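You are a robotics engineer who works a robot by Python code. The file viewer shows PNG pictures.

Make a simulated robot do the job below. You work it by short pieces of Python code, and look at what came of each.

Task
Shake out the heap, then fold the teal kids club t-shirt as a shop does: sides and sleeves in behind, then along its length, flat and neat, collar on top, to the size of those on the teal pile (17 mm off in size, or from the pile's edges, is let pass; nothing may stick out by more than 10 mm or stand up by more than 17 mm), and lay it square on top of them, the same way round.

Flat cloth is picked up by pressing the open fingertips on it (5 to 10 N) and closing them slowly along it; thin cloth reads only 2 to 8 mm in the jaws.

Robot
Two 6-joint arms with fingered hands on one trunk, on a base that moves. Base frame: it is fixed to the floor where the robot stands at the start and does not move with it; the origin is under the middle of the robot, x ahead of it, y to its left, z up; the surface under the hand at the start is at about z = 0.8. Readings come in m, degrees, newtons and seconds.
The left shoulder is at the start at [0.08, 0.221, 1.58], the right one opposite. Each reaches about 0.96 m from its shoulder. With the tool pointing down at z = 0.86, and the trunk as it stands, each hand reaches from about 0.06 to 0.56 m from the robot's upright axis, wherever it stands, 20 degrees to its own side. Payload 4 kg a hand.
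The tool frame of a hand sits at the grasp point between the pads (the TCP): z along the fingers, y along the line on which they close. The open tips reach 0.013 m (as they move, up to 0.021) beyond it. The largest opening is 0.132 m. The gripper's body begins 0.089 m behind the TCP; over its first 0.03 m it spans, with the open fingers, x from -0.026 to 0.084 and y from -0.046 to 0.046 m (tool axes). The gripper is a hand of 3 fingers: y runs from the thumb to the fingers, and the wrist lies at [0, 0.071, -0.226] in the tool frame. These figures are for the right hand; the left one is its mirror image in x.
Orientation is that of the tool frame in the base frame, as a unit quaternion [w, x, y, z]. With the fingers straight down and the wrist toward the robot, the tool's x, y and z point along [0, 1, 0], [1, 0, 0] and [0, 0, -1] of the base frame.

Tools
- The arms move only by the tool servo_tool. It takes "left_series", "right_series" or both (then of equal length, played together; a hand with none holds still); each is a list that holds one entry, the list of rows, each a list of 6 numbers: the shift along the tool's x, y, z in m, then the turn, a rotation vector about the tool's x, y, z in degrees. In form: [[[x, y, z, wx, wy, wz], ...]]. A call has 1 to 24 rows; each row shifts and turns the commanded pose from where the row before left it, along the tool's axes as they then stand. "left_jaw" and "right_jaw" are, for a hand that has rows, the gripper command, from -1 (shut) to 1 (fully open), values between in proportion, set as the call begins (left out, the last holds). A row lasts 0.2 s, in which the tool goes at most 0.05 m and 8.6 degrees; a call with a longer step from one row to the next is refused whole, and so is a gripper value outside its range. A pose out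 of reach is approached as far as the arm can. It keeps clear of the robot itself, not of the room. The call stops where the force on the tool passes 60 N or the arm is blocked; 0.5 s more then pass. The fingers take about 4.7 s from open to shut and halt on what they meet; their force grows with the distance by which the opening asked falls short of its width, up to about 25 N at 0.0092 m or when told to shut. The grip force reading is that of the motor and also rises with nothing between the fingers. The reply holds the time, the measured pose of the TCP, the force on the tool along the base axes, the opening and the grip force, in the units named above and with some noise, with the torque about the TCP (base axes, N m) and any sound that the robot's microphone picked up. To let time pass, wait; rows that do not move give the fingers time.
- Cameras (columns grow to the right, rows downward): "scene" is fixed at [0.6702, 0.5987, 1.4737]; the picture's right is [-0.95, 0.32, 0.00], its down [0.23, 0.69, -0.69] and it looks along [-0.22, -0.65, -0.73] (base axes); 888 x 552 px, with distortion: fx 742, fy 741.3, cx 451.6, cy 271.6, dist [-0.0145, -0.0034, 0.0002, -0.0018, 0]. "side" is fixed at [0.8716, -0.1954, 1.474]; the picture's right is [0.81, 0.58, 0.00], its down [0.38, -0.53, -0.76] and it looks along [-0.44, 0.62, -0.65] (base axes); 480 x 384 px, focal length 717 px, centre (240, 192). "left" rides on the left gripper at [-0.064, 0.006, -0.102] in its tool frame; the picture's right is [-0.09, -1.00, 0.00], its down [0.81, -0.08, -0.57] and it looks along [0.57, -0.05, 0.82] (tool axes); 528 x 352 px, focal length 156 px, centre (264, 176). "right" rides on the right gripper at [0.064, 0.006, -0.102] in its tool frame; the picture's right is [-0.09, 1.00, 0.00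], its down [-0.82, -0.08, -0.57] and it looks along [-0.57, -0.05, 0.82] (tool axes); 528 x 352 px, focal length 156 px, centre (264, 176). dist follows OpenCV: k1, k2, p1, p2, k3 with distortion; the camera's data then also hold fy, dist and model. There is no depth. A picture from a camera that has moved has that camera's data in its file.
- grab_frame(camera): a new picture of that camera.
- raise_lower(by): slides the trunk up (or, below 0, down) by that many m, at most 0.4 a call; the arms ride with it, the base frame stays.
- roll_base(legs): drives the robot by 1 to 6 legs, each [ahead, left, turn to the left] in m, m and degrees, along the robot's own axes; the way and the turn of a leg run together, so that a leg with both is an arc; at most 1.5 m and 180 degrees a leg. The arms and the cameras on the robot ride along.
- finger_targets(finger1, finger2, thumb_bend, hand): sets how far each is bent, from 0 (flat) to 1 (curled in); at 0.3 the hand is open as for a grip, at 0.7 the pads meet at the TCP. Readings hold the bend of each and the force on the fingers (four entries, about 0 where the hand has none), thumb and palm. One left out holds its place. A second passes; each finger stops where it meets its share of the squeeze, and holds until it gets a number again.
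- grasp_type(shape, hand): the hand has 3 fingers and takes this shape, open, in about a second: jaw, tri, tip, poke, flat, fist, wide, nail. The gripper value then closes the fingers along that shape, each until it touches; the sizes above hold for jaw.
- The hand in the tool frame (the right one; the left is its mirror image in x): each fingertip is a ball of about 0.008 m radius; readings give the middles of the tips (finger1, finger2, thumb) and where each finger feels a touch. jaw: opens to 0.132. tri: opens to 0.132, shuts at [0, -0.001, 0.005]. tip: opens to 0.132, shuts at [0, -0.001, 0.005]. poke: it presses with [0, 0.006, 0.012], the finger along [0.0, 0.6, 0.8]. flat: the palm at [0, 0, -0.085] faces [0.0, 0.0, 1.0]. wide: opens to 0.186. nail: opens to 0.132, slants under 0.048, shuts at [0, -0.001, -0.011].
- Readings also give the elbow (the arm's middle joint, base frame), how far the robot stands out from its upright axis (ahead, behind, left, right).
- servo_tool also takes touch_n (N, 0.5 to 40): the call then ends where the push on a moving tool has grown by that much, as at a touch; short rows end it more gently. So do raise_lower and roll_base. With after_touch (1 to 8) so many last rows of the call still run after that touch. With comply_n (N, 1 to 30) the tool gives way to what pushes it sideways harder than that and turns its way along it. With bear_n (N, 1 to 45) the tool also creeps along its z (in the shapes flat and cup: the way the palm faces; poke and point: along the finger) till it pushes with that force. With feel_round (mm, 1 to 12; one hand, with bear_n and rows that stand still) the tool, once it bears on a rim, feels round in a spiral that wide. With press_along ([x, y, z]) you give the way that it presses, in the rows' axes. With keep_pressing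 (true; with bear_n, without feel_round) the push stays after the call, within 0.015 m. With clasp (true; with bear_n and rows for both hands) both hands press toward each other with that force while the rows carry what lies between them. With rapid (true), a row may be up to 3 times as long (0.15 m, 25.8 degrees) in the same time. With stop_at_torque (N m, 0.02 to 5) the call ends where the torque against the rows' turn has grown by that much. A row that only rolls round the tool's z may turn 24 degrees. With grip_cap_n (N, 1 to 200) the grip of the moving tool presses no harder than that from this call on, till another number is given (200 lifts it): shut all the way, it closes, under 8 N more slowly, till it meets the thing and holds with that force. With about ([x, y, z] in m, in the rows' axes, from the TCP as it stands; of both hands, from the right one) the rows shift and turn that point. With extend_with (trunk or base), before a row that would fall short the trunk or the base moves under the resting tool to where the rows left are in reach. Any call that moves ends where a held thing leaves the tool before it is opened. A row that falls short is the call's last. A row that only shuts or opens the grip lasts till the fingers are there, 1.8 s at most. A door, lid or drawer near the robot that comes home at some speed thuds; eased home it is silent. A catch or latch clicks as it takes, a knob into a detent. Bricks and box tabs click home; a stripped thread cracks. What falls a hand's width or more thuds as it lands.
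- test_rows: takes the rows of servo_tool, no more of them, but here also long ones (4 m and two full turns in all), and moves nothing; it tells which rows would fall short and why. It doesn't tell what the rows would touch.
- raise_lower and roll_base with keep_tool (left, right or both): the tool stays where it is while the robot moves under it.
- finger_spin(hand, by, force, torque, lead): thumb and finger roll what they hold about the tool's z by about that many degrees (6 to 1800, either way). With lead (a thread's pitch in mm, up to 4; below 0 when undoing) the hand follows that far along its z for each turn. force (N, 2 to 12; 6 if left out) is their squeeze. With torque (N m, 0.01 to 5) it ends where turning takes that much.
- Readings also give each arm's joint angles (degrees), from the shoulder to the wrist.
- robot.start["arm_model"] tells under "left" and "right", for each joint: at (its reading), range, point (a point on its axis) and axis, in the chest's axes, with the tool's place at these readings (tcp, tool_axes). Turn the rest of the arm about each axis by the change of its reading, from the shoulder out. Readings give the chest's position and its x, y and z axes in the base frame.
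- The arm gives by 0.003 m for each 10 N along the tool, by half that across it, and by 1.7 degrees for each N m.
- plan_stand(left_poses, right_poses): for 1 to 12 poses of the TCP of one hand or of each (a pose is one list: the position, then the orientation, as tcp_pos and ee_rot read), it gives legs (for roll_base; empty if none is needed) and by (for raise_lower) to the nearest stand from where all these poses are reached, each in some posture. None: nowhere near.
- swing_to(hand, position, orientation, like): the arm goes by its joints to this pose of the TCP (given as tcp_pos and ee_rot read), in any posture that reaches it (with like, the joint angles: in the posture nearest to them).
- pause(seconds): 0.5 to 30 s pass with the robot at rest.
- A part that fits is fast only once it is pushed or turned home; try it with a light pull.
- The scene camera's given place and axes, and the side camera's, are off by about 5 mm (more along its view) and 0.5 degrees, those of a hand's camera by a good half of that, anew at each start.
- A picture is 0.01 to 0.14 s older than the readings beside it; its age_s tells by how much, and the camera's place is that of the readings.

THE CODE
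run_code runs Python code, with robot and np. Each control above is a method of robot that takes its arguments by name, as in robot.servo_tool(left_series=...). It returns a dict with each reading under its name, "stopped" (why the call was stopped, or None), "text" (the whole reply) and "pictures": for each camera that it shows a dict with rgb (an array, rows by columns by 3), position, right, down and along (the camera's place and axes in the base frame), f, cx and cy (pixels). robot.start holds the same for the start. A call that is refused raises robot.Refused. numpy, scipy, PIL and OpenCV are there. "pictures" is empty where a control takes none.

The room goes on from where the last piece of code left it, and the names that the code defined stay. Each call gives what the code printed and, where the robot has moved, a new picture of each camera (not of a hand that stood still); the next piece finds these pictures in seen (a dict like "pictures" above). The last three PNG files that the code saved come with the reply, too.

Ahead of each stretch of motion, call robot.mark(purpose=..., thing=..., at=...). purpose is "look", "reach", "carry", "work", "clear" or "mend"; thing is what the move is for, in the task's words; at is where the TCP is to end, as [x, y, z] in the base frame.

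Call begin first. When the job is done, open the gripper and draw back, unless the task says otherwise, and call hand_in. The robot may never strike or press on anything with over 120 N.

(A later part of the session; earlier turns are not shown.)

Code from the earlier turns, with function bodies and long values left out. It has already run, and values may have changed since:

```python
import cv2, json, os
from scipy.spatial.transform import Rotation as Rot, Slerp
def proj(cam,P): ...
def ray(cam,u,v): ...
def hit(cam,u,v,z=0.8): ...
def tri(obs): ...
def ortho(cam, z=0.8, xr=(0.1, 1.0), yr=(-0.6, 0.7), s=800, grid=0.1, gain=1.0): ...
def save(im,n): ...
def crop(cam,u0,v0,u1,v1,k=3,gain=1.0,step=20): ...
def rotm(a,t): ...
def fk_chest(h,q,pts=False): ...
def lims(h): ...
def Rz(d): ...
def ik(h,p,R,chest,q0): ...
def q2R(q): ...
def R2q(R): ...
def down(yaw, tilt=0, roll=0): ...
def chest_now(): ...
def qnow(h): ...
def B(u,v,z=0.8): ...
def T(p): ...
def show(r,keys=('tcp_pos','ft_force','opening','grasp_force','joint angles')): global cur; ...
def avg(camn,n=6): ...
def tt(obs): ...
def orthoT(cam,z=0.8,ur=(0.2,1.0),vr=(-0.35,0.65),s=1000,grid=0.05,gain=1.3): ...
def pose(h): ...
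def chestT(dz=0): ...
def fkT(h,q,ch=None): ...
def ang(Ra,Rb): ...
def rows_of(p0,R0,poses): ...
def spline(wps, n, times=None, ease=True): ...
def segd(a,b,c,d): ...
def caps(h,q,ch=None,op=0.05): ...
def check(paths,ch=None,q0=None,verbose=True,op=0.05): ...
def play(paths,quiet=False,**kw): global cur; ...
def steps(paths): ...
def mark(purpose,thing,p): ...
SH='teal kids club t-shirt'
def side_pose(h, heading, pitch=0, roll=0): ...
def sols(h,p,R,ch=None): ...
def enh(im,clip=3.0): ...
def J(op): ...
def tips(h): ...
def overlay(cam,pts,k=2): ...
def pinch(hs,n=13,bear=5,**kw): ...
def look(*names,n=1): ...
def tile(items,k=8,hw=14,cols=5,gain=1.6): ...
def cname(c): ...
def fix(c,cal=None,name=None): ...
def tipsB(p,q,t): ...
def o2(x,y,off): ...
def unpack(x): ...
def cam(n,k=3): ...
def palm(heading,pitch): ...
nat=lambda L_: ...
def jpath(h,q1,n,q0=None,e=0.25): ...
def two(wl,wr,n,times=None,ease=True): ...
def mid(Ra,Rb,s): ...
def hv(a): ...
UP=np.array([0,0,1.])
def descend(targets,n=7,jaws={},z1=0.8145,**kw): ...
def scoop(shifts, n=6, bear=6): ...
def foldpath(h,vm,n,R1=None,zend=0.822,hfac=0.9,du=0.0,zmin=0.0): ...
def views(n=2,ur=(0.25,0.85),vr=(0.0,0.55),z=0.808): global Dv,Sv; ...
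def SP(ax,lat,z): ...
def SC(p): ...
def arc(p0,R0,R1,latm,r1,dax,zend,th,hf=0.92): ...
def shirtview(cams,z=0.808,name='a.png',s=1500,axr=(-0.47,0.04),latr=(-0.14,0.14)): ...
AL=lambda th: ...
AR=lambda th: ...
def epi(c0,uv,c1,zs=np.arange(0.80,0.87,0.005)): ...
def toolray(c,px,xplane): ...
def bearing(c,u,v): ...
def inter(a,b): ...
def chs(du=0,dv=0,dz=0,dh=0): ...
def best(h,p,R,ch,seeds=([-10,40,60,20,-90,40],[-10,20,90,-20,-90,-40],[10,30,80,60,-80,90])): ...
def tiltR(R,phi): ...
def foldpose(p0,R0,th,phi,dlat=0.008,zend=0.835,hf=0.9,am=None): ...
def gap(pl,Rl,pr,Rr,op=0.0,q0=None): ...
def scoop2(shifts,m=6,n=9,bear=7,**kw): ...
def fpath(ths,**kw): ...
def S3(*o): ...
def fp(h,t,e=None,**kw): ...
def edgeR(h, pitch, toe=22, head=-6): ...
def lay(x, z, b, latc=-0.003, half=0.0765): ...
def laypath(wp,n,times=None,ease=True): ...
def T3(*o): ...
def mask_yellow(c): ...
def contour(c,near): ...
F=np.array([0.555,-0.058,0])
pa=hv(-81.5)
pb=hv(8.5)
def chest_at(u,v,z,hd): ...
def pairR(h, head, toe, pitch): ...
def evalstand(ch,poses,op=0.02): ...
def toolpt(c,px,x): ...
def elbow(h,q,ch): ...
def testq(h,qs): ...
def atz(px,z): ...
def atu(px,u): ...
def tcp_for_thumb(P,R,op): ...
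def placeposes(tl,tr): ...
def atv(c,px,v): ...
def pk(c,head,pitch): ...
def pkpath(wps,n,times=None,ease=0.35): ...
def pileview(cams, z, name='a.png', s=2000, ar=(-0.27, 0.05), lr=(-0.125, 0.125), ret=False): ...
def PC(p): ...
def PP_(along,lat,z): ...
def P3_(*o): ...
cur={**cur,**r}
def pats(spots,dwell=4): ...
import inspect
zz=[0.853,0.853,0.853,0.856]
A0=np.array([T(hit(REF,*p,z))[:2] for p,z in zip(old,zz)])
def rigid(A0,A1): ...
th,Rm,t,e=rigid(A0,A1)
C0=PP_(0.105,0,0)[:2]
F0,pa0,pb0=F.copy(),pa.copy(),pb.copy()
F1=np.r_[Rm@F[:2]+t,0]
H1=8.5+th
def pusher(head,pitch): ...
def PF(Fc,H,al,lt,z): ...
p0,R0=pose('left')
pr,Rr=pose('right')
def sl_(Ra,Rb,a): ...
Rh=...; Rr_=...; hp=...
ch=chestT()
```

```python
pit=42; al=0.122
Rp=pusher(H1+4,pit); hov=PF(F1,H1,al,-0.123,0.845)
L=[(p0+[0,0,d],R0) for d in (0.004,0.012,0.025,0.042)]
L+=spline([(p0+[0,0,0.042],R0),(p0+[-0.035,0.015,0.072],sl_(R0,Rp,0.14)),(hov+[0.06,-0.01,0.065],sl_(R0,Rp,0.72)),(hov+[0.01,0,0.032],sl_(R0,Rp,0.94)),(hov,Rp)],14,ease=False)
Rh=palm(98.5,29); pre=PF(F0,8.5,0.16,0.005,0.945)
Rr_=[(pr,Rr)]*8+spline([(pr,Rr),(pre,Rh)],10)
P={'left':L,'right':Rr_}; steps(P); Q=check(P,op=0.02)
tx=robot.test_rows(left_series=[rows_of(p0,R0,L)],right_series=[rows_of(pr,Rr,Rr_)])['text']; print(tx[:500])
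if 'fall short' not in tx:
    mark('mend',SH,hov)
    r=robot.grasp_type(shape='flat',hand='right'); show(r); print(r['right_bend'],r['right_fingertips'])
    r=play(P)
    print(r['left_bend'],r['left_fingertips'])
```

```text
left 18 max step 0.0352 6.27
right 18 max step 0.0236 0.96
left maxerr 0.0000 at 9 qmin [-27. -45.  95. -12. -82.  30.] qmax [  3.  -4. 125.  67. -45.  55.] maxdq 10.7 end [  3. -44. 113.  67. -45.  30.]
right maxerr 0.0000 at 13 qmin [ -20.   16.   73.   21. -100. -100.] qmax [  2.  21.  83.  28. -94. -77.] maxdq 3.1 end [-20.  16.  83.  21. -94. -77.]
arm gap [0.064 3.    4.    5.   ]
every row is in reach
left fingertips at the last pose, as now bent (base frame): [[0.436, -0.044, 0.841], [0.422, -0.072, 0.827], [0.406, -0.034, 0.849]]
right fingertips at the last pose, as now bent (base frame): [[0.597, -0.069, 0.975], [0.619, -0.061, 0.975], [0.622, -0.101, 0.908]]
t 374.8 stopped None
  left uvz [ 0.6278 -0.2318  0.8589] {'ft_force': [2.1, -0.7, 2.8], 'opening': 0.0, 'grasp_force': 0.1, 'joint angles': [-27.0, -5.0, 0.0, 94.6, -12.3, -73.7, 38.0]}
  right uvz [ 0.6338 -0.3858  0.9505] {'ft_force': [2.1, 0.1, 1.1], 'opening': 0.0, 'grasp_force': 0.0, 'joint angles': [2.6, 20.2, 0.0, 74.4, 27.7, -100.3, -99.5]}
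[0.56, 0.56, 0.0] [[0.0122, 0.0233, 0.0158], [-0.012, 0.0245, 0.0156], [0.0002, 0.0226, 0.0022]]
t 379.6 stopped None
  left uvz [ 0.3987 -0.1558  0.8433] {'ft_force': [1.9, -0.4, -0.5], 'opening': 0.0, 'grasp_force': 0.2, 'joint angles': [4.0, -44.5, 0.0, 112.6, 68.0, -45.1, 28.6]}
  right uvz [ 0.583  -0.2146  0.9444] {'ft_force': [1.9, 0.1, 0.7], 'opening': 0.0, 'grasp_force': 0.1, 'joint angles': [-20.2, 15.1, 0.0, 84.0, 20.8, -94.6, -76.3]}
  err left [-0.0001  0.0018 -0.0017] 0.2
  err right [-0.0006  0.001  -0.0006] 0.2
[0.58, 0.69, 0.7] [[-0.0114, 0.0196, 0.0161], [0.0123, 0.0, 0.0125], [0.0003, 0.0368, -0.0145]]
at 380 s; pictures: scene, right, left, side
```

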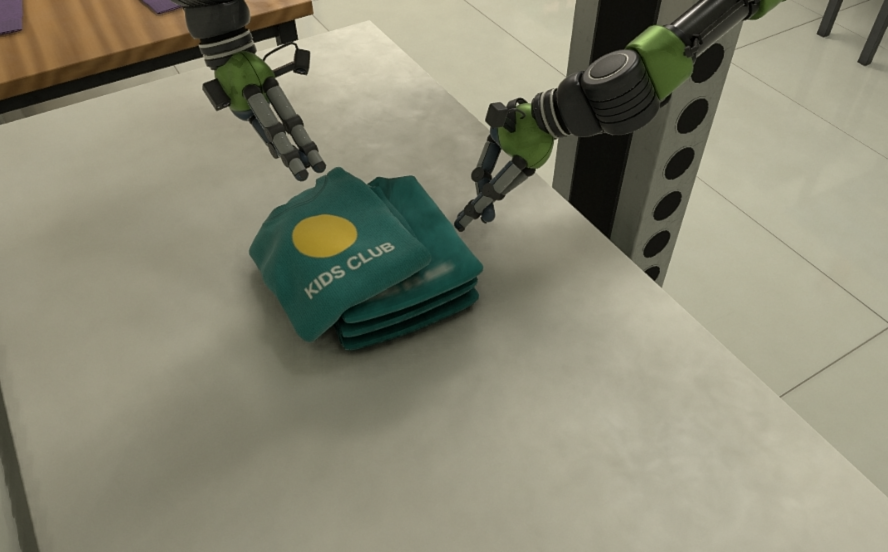

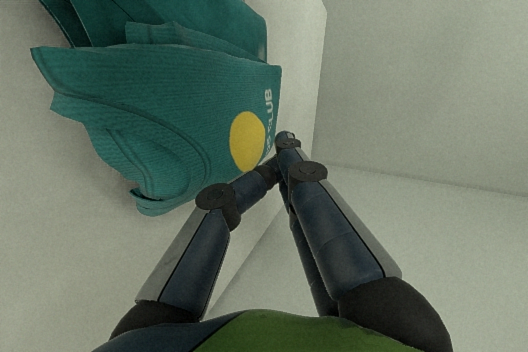

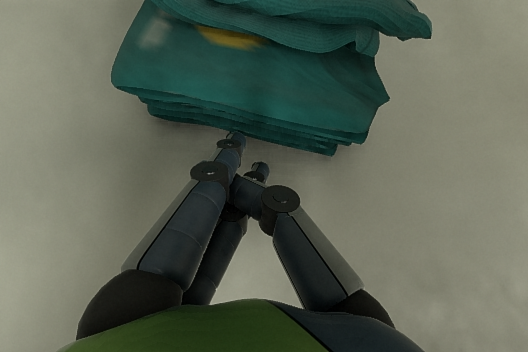

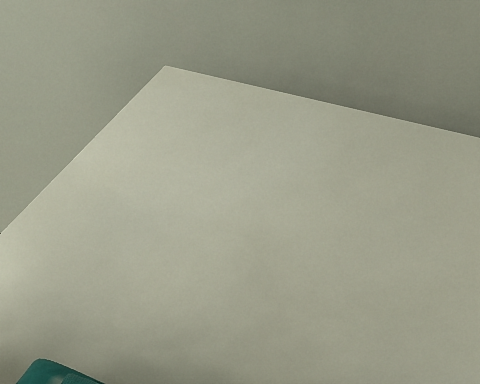

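```python
r=robot.grasp_type(shape='jaw',hand='left'); show(r); print(r['left_bend'],r['left_fingertips'],r['left_finger forces'])
S=cam('scene',4); Lc=cam('left',4); Rc=cam('right',4)
save(crop(S,230,140,510,370,4,1.6),'a.png')
save(crop(Rc,10,0,330,240,4,1.7,20),'b.png')
save(crop(Lc,90,0,450,200,4,1.9,20),'c.png')
```

```text
t 380.7 stopped None
  left uvz [ 0.3986 -0.1562  0.8433] {'ft_force': [1.9, -0.2, -1.2], 'opening': 0.0, 'grasp_force': 0.0, 'joint angles': [3.5, -44.6, 0.0, 112.6, 67.9, -44.6, 28.9]}
  right uvz [ 0.5832 -0.215   0.9448] {'ft_force': [2.1, 0.3, 0.9], 'opening': 0.0, 'grasp_force': 0.0, 'joint angles': [-20.1, 15.2, 0.0, 84.0, 20.8, -94.6, -76.3]}
[0.58, 0.59, 0.7] [[-0.0121, 0.0189, 0.0161], [0.0116, 0.0168, 0.0158], [0.0, 0.0277, -0.013]] [0.0, 0.0, 0.1, 0.0, 0.0, 0.0]
at 391 s; pictures: scene, side, a.png, b.png, c.png
```

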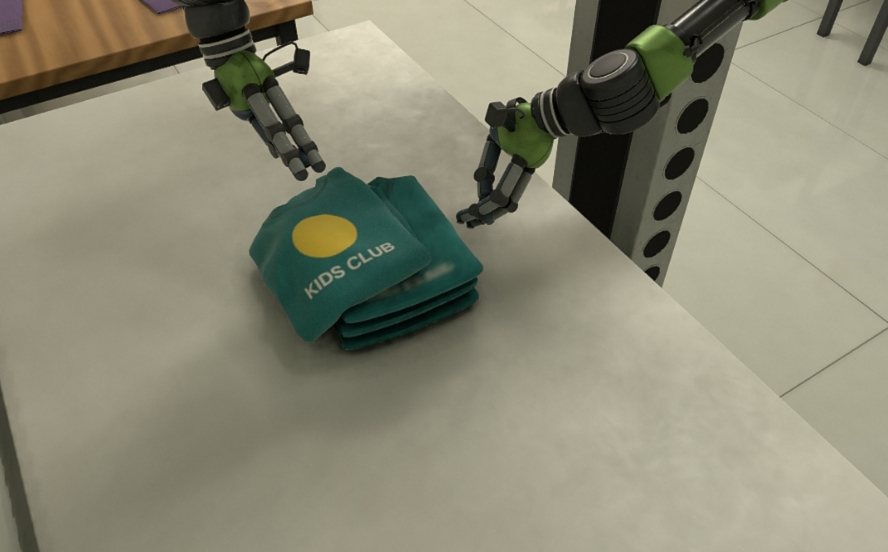

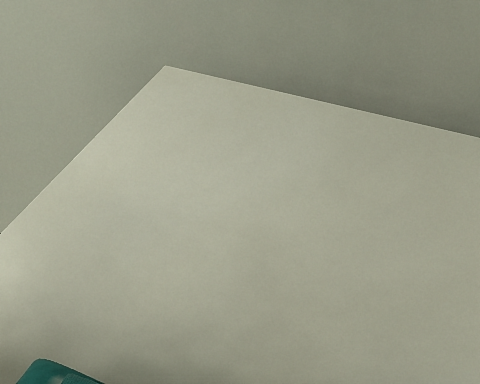

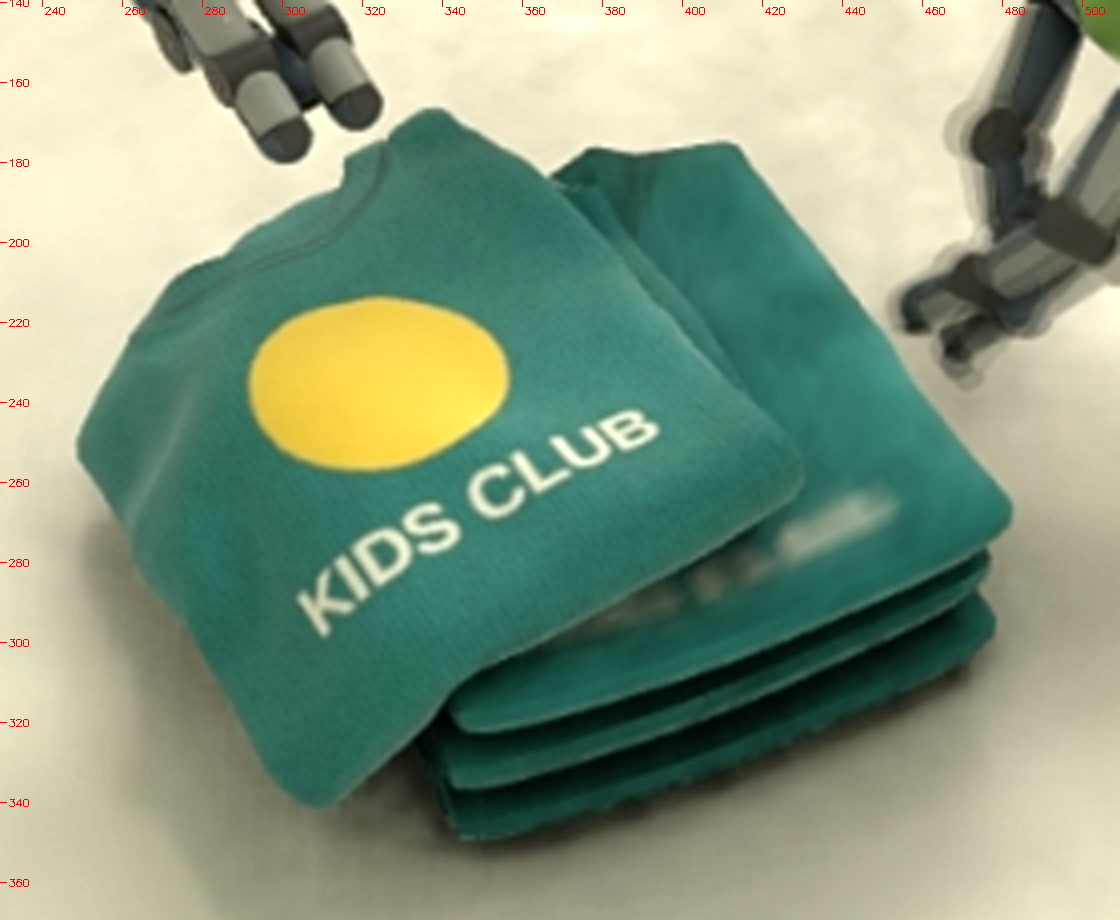

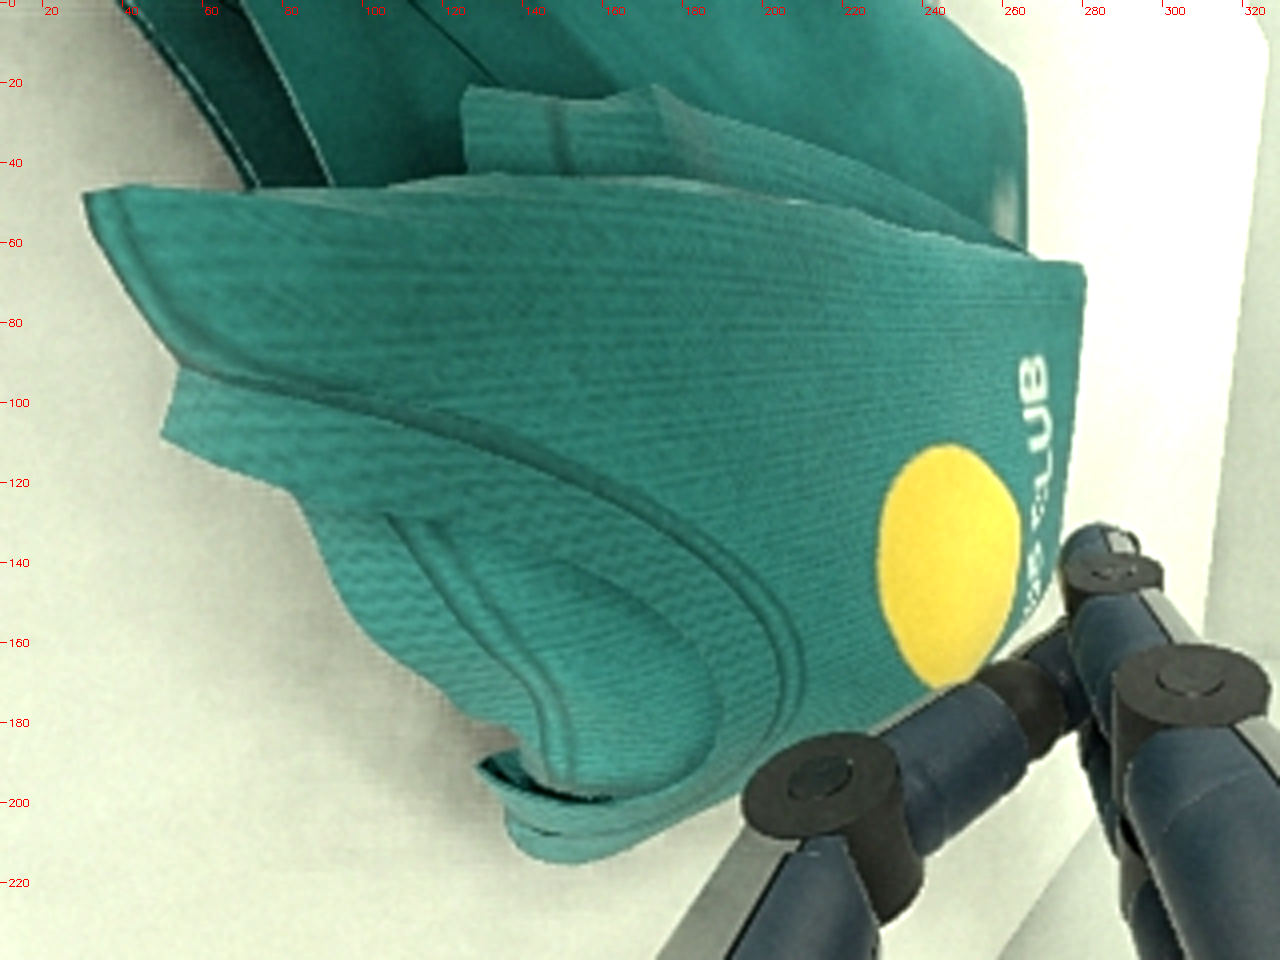

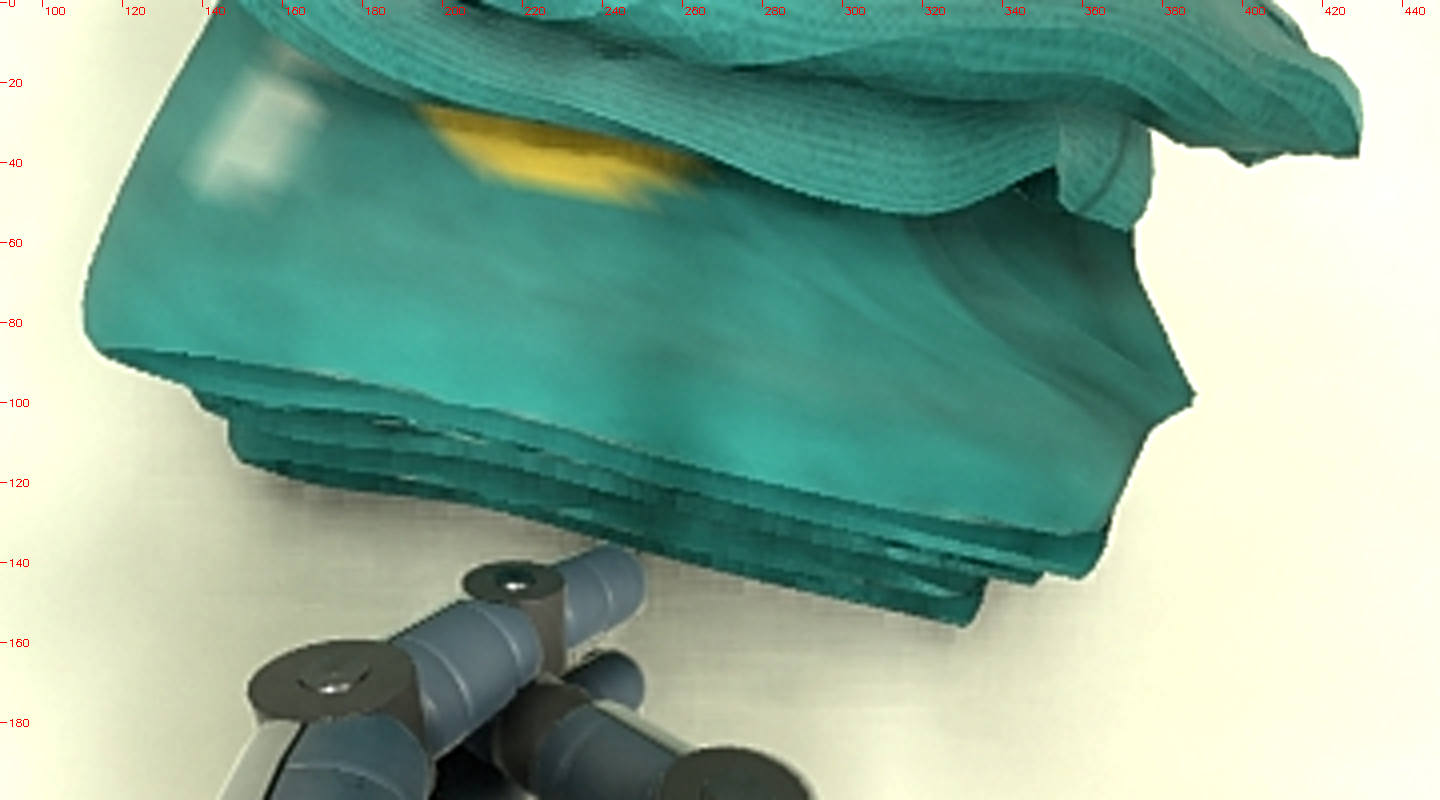

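```python
r=robot.pause(seconds=0.5); show(r); print(r['text'])
S=cam('scene',2); Lc=cam('left',2)
save(crop(S,430,90,570,250,6,1.8),'a.png')
save(crop(Lc,60,100,440,352,3,1.9,20),'b.png')
```

```text
t 393.2 stopped None
  left uvz [ 0.3985 -0.1561  0.8433] {'ft_force': [1.9, 0.0, -1.1], 'opening': 0.0, 'grasp_force': 0.0, 'joint angles': [3.5, -44.6, 0.0, 112.6, 67.9, -44.6, 28.9]}
  right uvz [ 0.5832 -0.215   0.9448] {'ft_force': [2.3, 0.1, 0.6], 'opening': 0.0, 'grasp_force': 0.1, 'joint angles': [-20.1, 15.2, 0.0, 84.0, 20.8, -94.6, -76.3]}
time: 393.2
left_tcp_pos: [0.4225, -0.0684, 0.8433]
left_ee_rot: [0.405, -0.113, 0.906, 0.051]
left_ft_force: [1.9, 0.0, -1.1]
left_mean force: [1.94, -0.2, -1.07]
left_moment: [-0.05, 0.02, 0.06]
left_opening: 0.0
left_grasp_force: 0.0
left_shape: jaw
left_bend: [0.63, 0.64, 0.31]
left_finger forces: [0.0, 0.1, 0.0, 0.1, 0.1, 0.0]
left_fingertips: [[-0.0117, 0.0164, 0.008], [0.0126, 0.0169, 0.0085], [-0.0002, 0.0375, -0.0127]]
left_joint angles: [3.5, -44.6, 0.0, 112.6, 67.9, -44.6, 28.9]
left_elbow: [-0.051, -0.1199, 1.157]
right_tcp_pos: [0.6155, -0.0869, 0.9448]
right_ee_rot: [-0.092, -0.153, 0.847, 0.501]
right_ft_force: [2.3, 0.1, 0.6]
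right_mean force: [2.2, 0.13, 0.74]
right_moment: [-0.02, 0.14, 0.28]
right_opening: 0.0
right_grasp_force: 0.1
right_shape: flat
right_bend: [0.58, 0.58, 0.7]
right_finger forces: [0.0, 0.0, 0.1, 0.0, 0.0, 0.0]
right_fingertips: [[0.0119, 0.019, 0.0157], [-0.0113, 0.0194, 0.0152], [0.0004, 0.0146, -0.0005]]
right_joint angles: [-20.1, 15.2, 0.0, 84.0, 20.8, -94.6, -76.3]
right_elbow: [0.38, -0.421, 1.099]
trunk travel left (down, up): [-0.704, 0.136]
robot x, y, heading: [0.1414, -0.2924, 11.7]
stands out: [0.58, 0.29, 0.3, 0.31]
chest position: [0.1439, -0.2908, 1.451]
chest axes: [[0.9797, 0.2006, -0.001], [-0.2006, 0.9797, -0.0004], [0.0009, 0.0006, 1.0]]
at 397 s; pictures: scene, side, a.png, b.png
```

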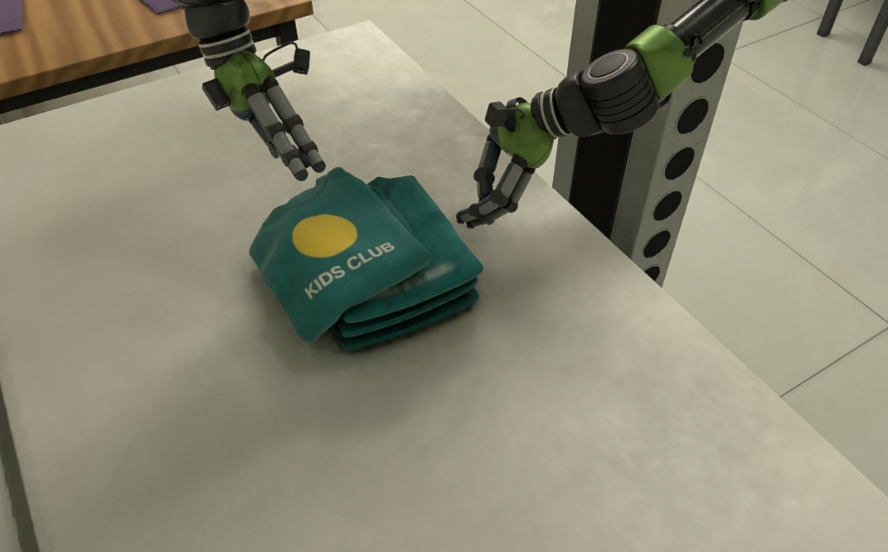

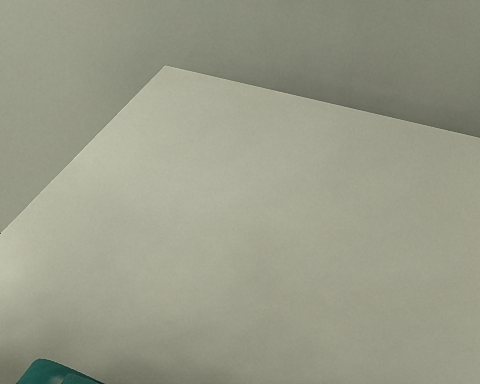

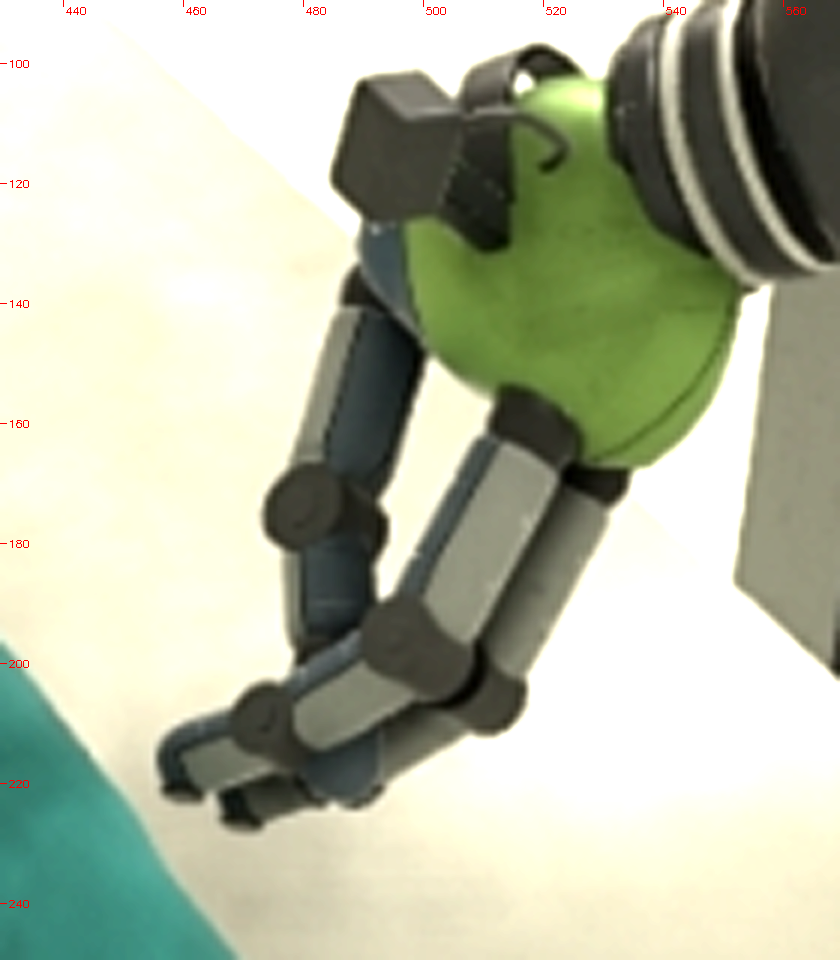

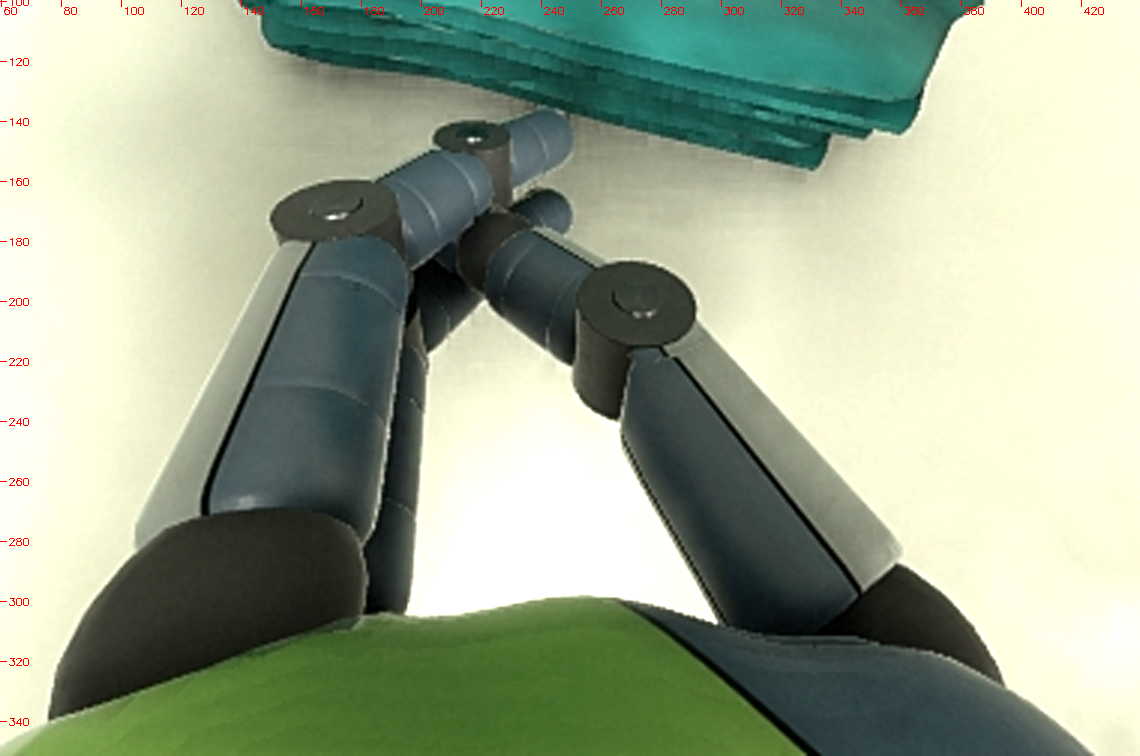

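```python
def fing(r,h='left'): print(r['time'],r[h+'_bend'],r[h+'_fingertips'],r[h+'_finger forces'],r[h+'_opening'],r.get('stopped'))
mark('mend','left hand',pose('left')[0])
r=robot.finger_targets(finger1=0.15,finger2=0.7,thumb_bend=0.15,hand='left'); cur={**cur,**r}; fing(r)
r=robot.pause(seconds=1.5); cur={**cur,**r}; fing(r)
```

```text
399.7 [0.66, 0.69, 0.17] [[-0.0118, 0.0141, 0.0042], [0.0115, 0.0091, 0.0049], [0.0005, 0.036, -0.0085]] [0.1, 0.0, 0.1, 0.1, 0.0, 0.0] 0.0126 None
401.2 [0.66, 0.7, 0.3] [[-0.012, 0.0139, 0.0054], [0.0121, 0.0076, 0.0043], [-0.0002, 0.0349, -0.0083]] [0.0, 0.1, 0.1, 0.0, 0.0, 0.0] 0.0125 None
at 401 s; pictures: scene, left, side
```

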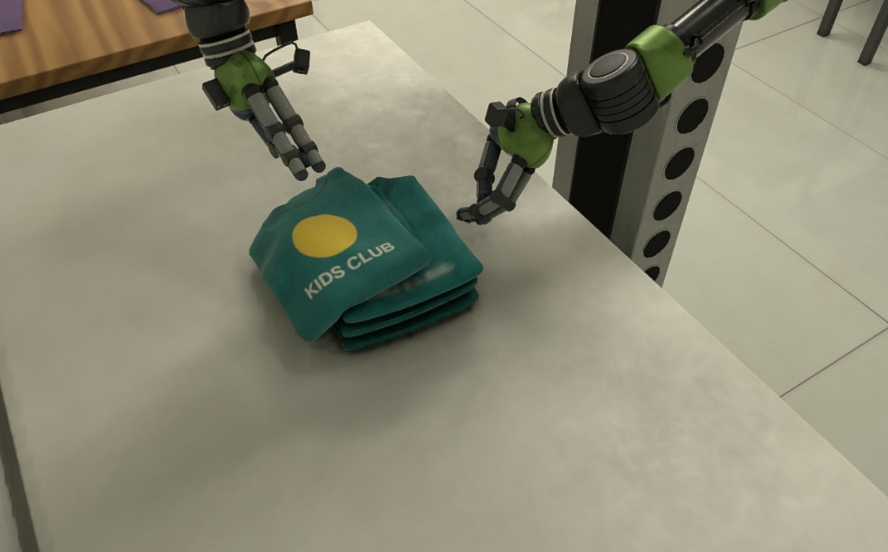

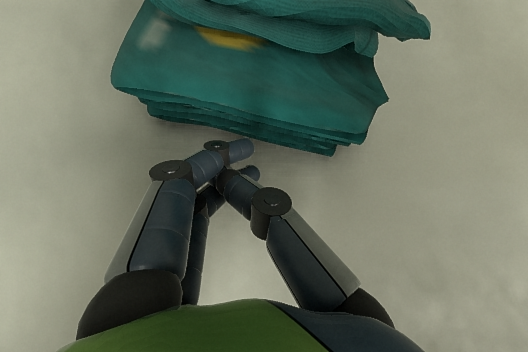

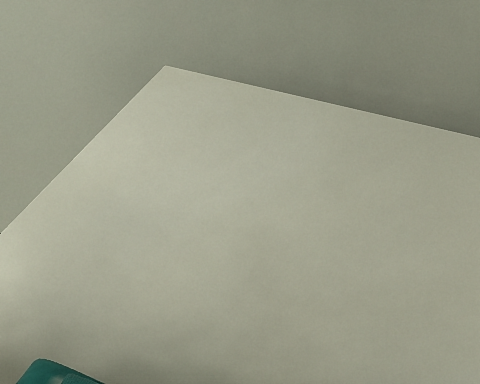

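```python
r=robot.servo_tool(left_series=[[[0]*6]*10],left_jaw=1,grip_cap_n=200); cur={**cur,**r}; fing(r); print(r['left_shape'],r['left_grasp_force'])
r=robot.pause(seconds=2); cur={**cur,**r}; fing(r)
```

```text
403.4 [0.3, 0.3, 0.3] [[-0.0122, 0.0739, 0.0046], [0.0125, 0.0742, 0.0054], [0.0, -0.075, 0.0036]] [0.0, 0.0, 0.1, 0.0, 0.1, 0.1] 0.1314 None
jaw 0.1
405.4 [0.3, 0.3, 0.3] [[-0.0122, 0.0739, 0.0046], [0.0125, 0.0742, 0.0054], [0.0, -0.0761, 0.0042]] [0.0, 0.1, 0.0, 0.0, 0.0, 0.1] 0.1315 None
at 405 s; pictures: scene, left, side
```

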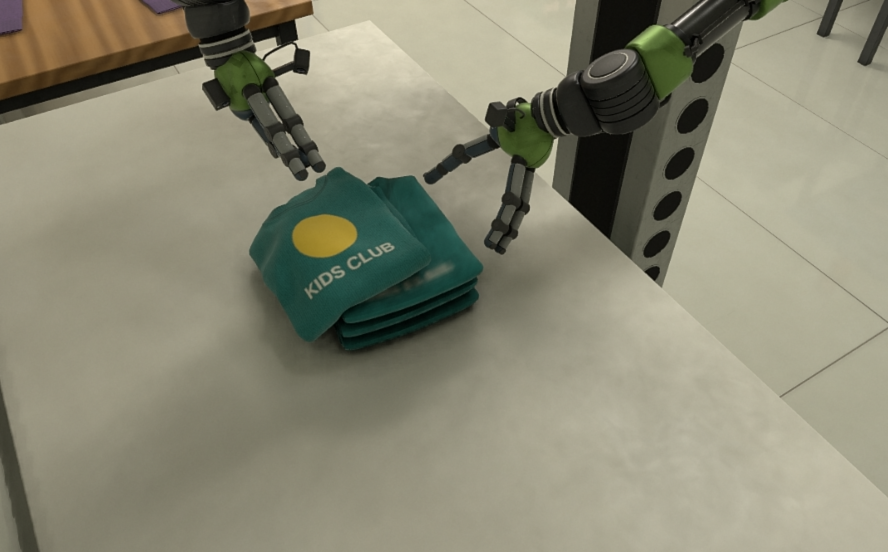

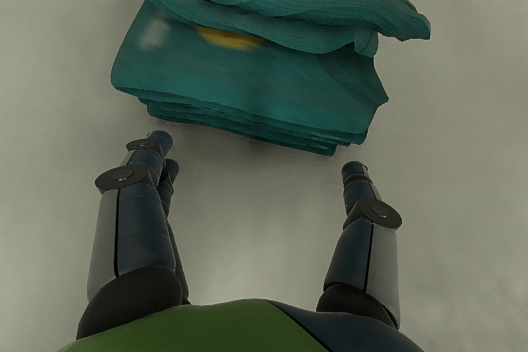

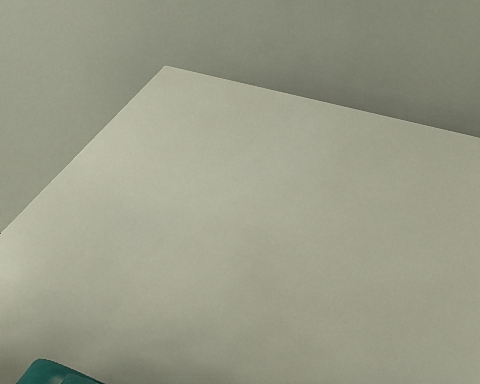

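```python
S=cam('scene',4); Lc=cam('left',4); Rc=cam('right',4)
print('near shoulder',P3_((S,338,166.5),(Rc,31,48),(Lc,429,38)))
print('near neck tip',P3_((S,316,179),(Rc,50,108)))
print('hem near corner',P3_((S,367,184),(Rc,126,21),(Lc,374,56)))
print('near fold corner',P3_((S,430,259),(Rc,280,66)))
print('B letter',P3_((S,389,246),(Rc,267,93)))
print('sun',P3_((S,324,235),(Rc,247,141)))
print('far shoulder',P3_((S,249,251),(Rc,150,214)))
print('pile near neck tip',P3_((S,378,176.5),(Lc,388,99)),'pile near shoulder',P3_((S,413,175),(Lc,364,131)),'pile near fold',P3_((S,482.5,267),(Lc,112,84)))
new=[(482.6,267),(348,322.5),(413,175),(378,176.5)]
A1=np.array([T(hit(S,*p,z))[:2] for p,z in zip(new,zz)]); th,Rm,t,e=rigid(A0,A1); print(th,e,Rm@C0+t-C0)
F1=np.r_[Rm@F0[:2]+t,0]; H1=8.5+th; print(F1,H1,[PC(PF(F1,H1,a,l,0)) for a,l in ((0,-.088),(0,.088),(.2,.088),(.2,-.088))])
def outline(im,c,Fc,H,z,col=(255,0,0),k=1,o=(0,0)):
    pts=[(0,-.088),(0,.088),(.2,.088),(.222,.046),(.222,-.046),(.2,-.088)]
    uv=(proj(c,np.array([B(*PF(Fc,H,a,l,z)) for a,l in pts]))-o+0.5)*k
    cv2.polylines(im,[uv.astype(np.int32)],True,col,1); return im
im=crop(S,230,140,510,370,4,1.6); outline(im,S,F1,H1,0.856,k=4,o=(230,140)); outline(im,S,F0,8.5,0.875,(255,255,0),k=4,o=(230,140)); save(im,'a.png')
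save(pileview([S,Rc],[0.88,0.88],s=2000,ar=(-0.27,0.05),lr=(-0.15,0.15),ret=True),'b.png')
```

```text
near shoulder (array([ 0.2143, -0.0732,  0.8702]), [0.8, 4.6, 0.7])
near neck tip (array([ 0.2221, -0.0465,  0.8597]), [1.7, 4.6])
hem near corner (array([ 0.1669, -0.0866,  0.8654]), [0.4, 2.5, 1.5])
near fold corner (array([-0.0081, -0.052 ,  0.8892]), [1.0, 0.9])
B letter (array([ 0.0367, -0.0264,  0.8898]), [0.9, 0.8])
sun (array([0.0982, 0.0183, 0.8894]), [0.6, 0.6])
far shoulder (array([0.2062, 0.0718, 0.8143]), [0.2, 0.2])
pile near neck tip (array([ 0.1855, -0.1153,  0.851 ]), [0.1, 0.2]) pile near shoulder (array([ 0.1523, -0.1483,  0.8573]), [0.1, 0.2]) pile near fold (array([-0.0305, -0.1084,  0.8564]), [0.7, 1.1])
-10.377415806084446 [0.0015 0.0009 0.001  0.0012] [-0.04707104  0.01692243]
[ 0.52688887 -0.0399806   0.        ] -1.8774158060844464 [array([-0.0378, -0.1117,  0.    ]), array([-0.0061,  0.0614,  0.    ]), array([0.1906, 0.0254, 0.    ]), array([ 0.1589, -0.1477,  0.    ])]
at 405 s; pictures: a.png, b.png
```

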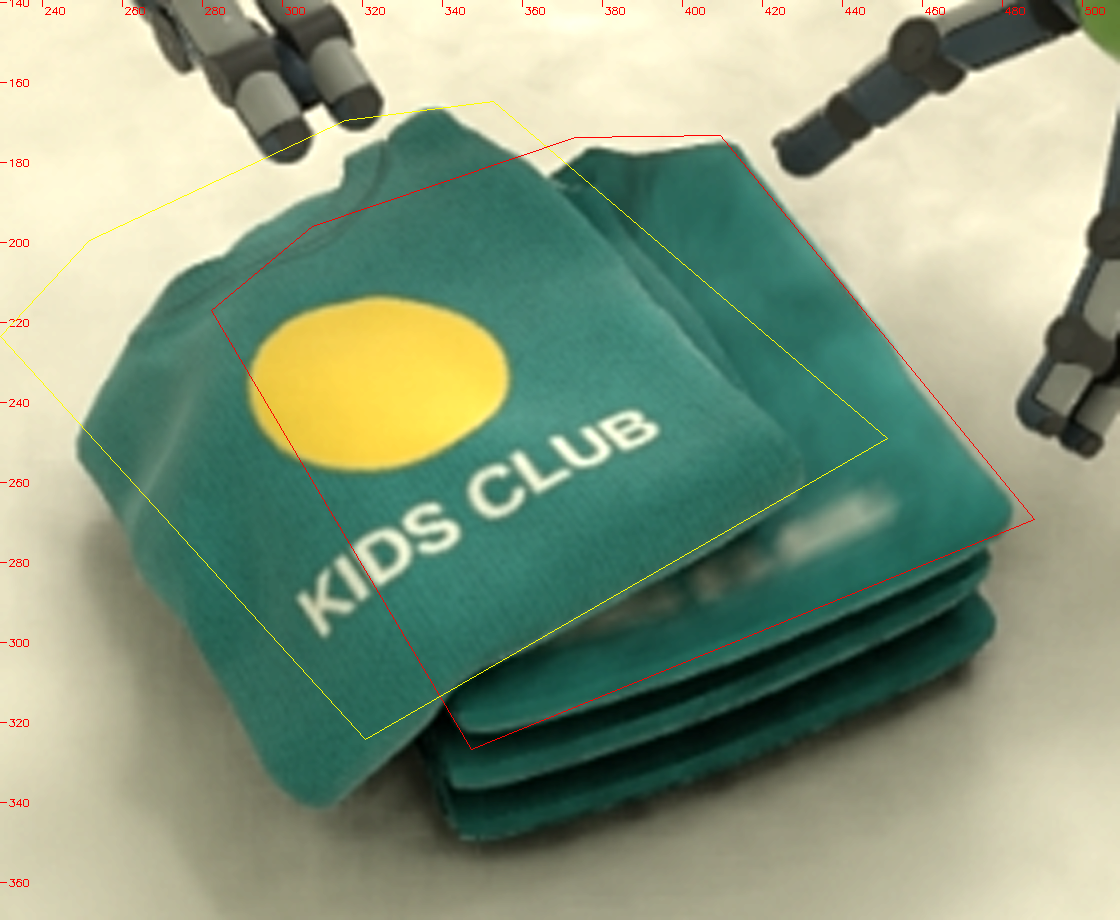

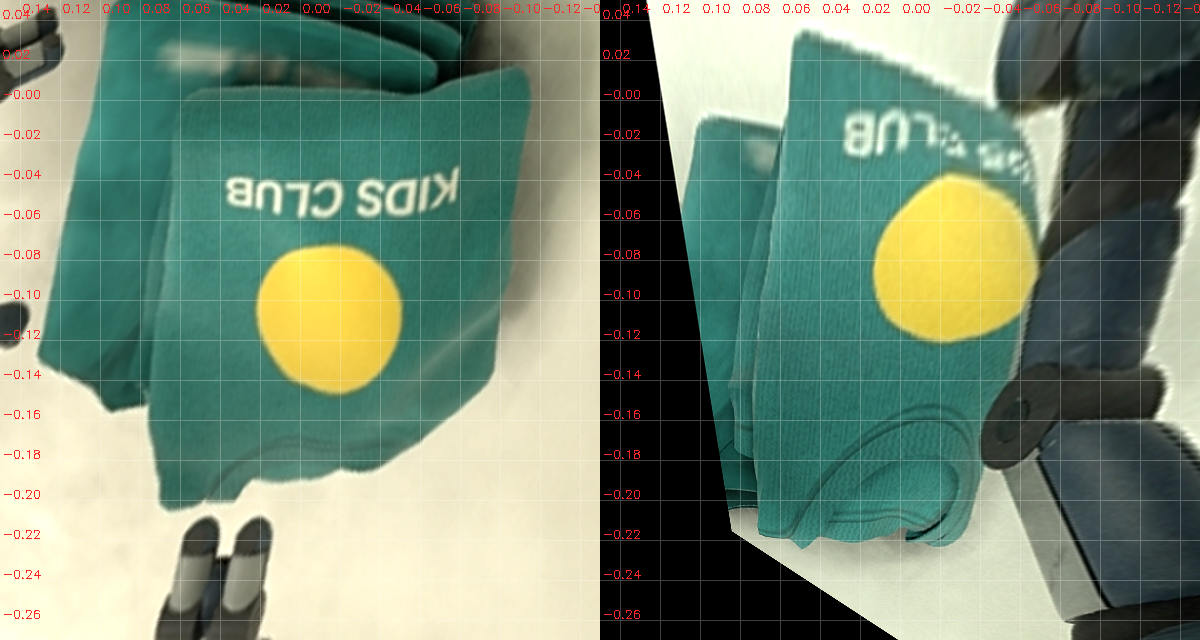

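```python
FS=PF(F0,8.5,-0.004,0.029,0); HS=3.2
def lerp(a,b,s): return a+(b-a)*s
def both_at(s,zr=0.872,al=0.122,pit=40,gap=0.0,ss=None):
    ss=s if ss is None else ss
    Fp=lerp(F1,F0,s); Hp=lerp(H1,8.5,s); Fs=lerp(FS,F0,ss); Hs=lerp(HS,8.5,ss)
    return (PF(Fp,Hp,al,-0.104-gap,0.832),pusher(Hp+3.5,pit)),(PF(Fs,Hs,0.045,-0.012,zr),palm(Hs+90,29))
l0,r0=both_at(0,gap=0.008)
pl,Rl=pose('left'); pr,Rr=pose('right')
L=spline([(pl,Rl),l0],6)+[l0]*8
Rr_=spline([(pr,Rr),(r0[0]+[0,-0.015,0.04],r0[1]),(r0[0]+[0,0,0.012],r0[1])],9,times=[0,3,4.3])+[(r0[0]+[0,0,d],r0[1]) for d in (0.006,0.002,0,0,0)]
P={'left':L,'right':Rr_}
P2={'left':L+[both_at(s)[0] for s in np.linspace(0,1,8)],'right':Rr_+[both_at(s)[1] for s in np.linspace(0,1,8)]}
steps(P2); Q=check(P2,op=0.02)
tx=robot.test_rows(left_series=[rows_of(pl,Rl,P2['left'])],right_series=[rows_of(pr,Rr,P2['right'])])['text']; print(tx[:600])
if 'fall short' not in tx:
    mark('mend',SH,r0[0])
    r=play(P,left_jaw=J(0.112),grip_cap_n=200)
    print(r['right_mean force'],r['left_mean force']); fing(r,'right'); fing(r,'left'); print(r.get('right_touch'))
```

```text
left 22 max step 0.0089 1.48
right 22 max step 0.0224 1.11
left maxerr 0.0000 at 4 qmin [-26. -44. 105.  32. -45.  25.] qmax [  4. -33. 112.  71. -15.  83.] maxdq 12.7 end [-26. -33. 105.  32. -15.  83.]
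right maxerr 0.0000 at 11 qmin [-34.  16.  61.  19. -93. -74.] qmax [-22.  22.  82.  21. -74. -63.] maxdq 2.9 end [-33.  20.  64.  20. -77. -69.]
arm gap [ 0.029 21.     4.     4.   ]
every row is in reach
left fingertips at the last pose, as now bent (base frame): [[0.481, -0.018, 0.838], [0.466, -0.024, 0.819], [0.534, -0.158, 0.829]]
right fingertips at the last pose, as now bent (base frame): [[0.54, 0.031, 0.88], [0.562, 0.04, 0.88], [0.557, 0.021, 0.884]]
t 408.7 stopped None
  left uvz [ 0.4106 -0.1578  0.8314] {'ft_force': [1.3, 0.0, -1.0], 'opening': 0.1134, 'grasp_force': 0.0, 'joint angles': [2.8, -42.2, 0.0, 108.8, 71.1, -43.3, 24.9]}
  right uvz [ 0.5733 -0.0954  0.8716] {'ft_force': [1.8, 0.5, 2.1], 'opening': 0.0, 'grasp_force': 0.1, 'joint angles': [-33.8, 21.6, 0.0, 62.6, 18.6, -74.4, -63.8]}
  err left [-0.0003  0.0004 -0.0006] 0.3
  err right [-0.0003 -0.     -0.0004] 0.4
[1.98, 0.48, 1.97] [1.63, 0.18, -0.97]
408.7 [0.56, 0.55, 0.0] [[0.0121, 0.0238, 0.0164], [-0.0122, 0.0257, 0.0155], [0.0, 0.0229, 0.0012]] [0.0, 0.0, 0.0, 0.0, 0.0, 0.0] 0.0 None
408.7 [0.36, 0.36, 0.36] [[-0.0124, 0.064, 0.005], [0.0119, 0.0633, 0.0063], [0.0005, -0.0649, 0.0054]] [0.0, 0.0, 0.1, 0.0, 0.1, 0.0] 0.1134 None
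None
at 409 s; pictures: scene, right, left, side
```

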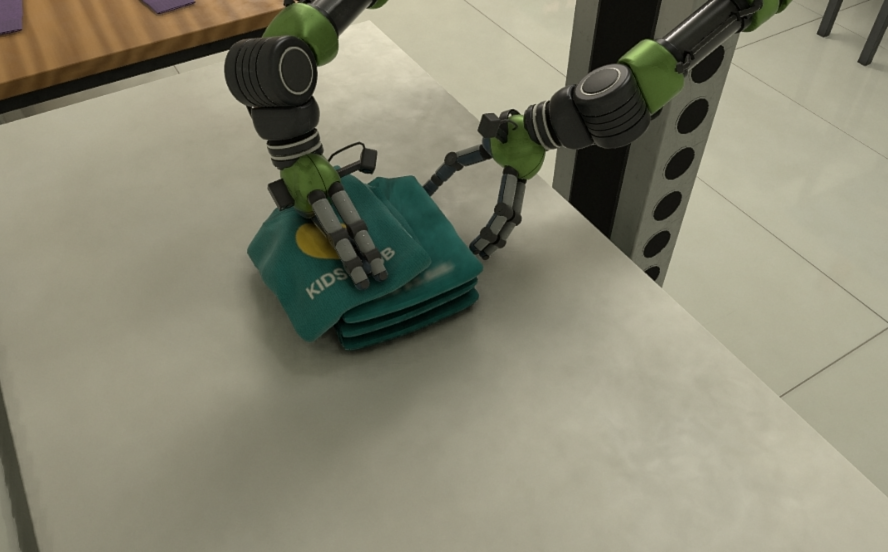

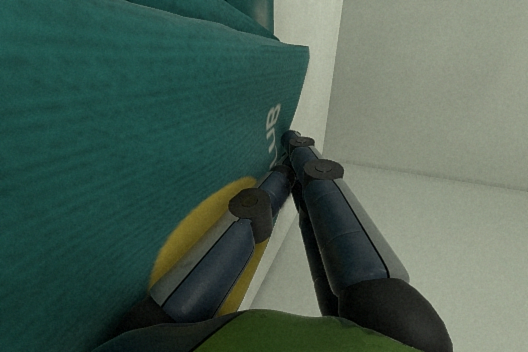

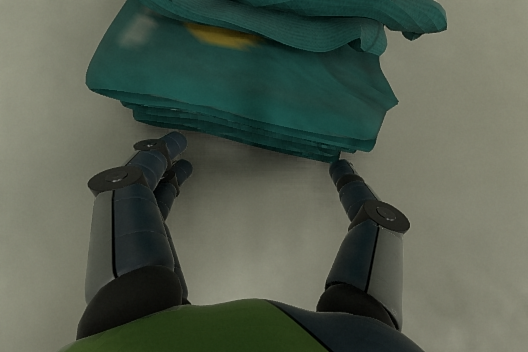

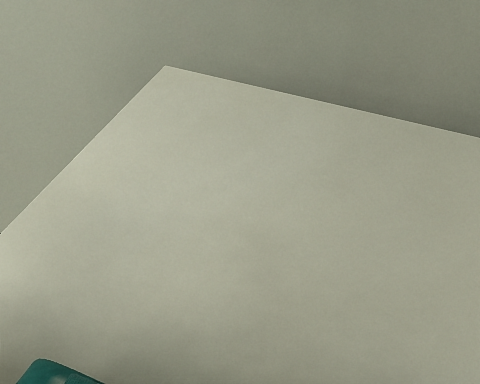

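```python
ss=[0,0,0.04,0.1,0.17,0.24,0.31,0.37,0.4,0.4,0.4]
L=[both_at(0,gap=0.004)[0]]+[both_at(s)[0] for s in ss[1:]]
Rr_=[both_at(s,zr=0.870)[1] for s in ss]
P={'left':L,'right':Rr_}; steps(P)
mark('mend','teal pile',L[-1][0])
r=play(P); print(r['right_mean force'],r['left_mean force']); fing(r,'right'); fing(r,'left'); print(r.get('left_touch'))
S=cam('scene',3); Lc=cam('left',3)
im=crop(S,230,140,510,370,4,1.6); outline(im,S,lerp(F1,F0,.4),lerp(H1,8.5,.4),0.856,k=4,o=(230,140)); outline(im,S,lerp(FS,F0,.4),lerp(HS,8.5,.4),0.88,(255,255,0),k=4,o=(230,140)); save(im,'a.png')
```

```text
left 11 max step 0.0044 0.73
right 11 max step 0.0018 0.41
t 411.6 stopped None
  left uvz [ 0.4386 -0.1734  0.8326] {'ft_force': [-0.9, -0.4, -2.3], 'opening': 0.1133, 'grasp_force': 0.1, 'joint angles': [-14.4, -38.7, 0.0, 107.7, 65.6, -25.4, 41.0]}
  right uvz [ 0.5638 -0.0991  0.8699] {'ft_force': [3.3, 1.3, 2.6], 'opening': 0.0, 'grasp_force': 0.1, 'joint angles': [-33.7, 20.6, 0.0, 63.7, 19.1, -75.1, -65.6]}
  err left [-0.0005 -0.0002  0.0006] 0.4
  err right [-0.0003 -0.0001 -0.0001] 0.2
[3.89, 1.36, 3.0] [-0.89, -0.46, -2.37]
411.6 [0.61, 0.55, 0.0] [[0.0118, 0.0157, 0.0147], [-0.0122, 0.0257, 0.0155], [0.0, 0.0229, 0.0012]] [0.1, 0.1, 0.0, 0.0, 0.0, 0.0] 0.0 None
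411.6 [0.36, 0.36, 0.35] [[-0.0124, 0.064, 0.005], [0.0119, 0.0633, 0.0063], [-0.0004, -0.065, 0.0036]] [3.0, 0.0, 0.0, 0.1, 0.0, 0.1] 0.1133 None
[[-0.0168, 0.0659, 0.0091], None, None]
at 412 s; pictures: scene, right, left, side, a.png
```

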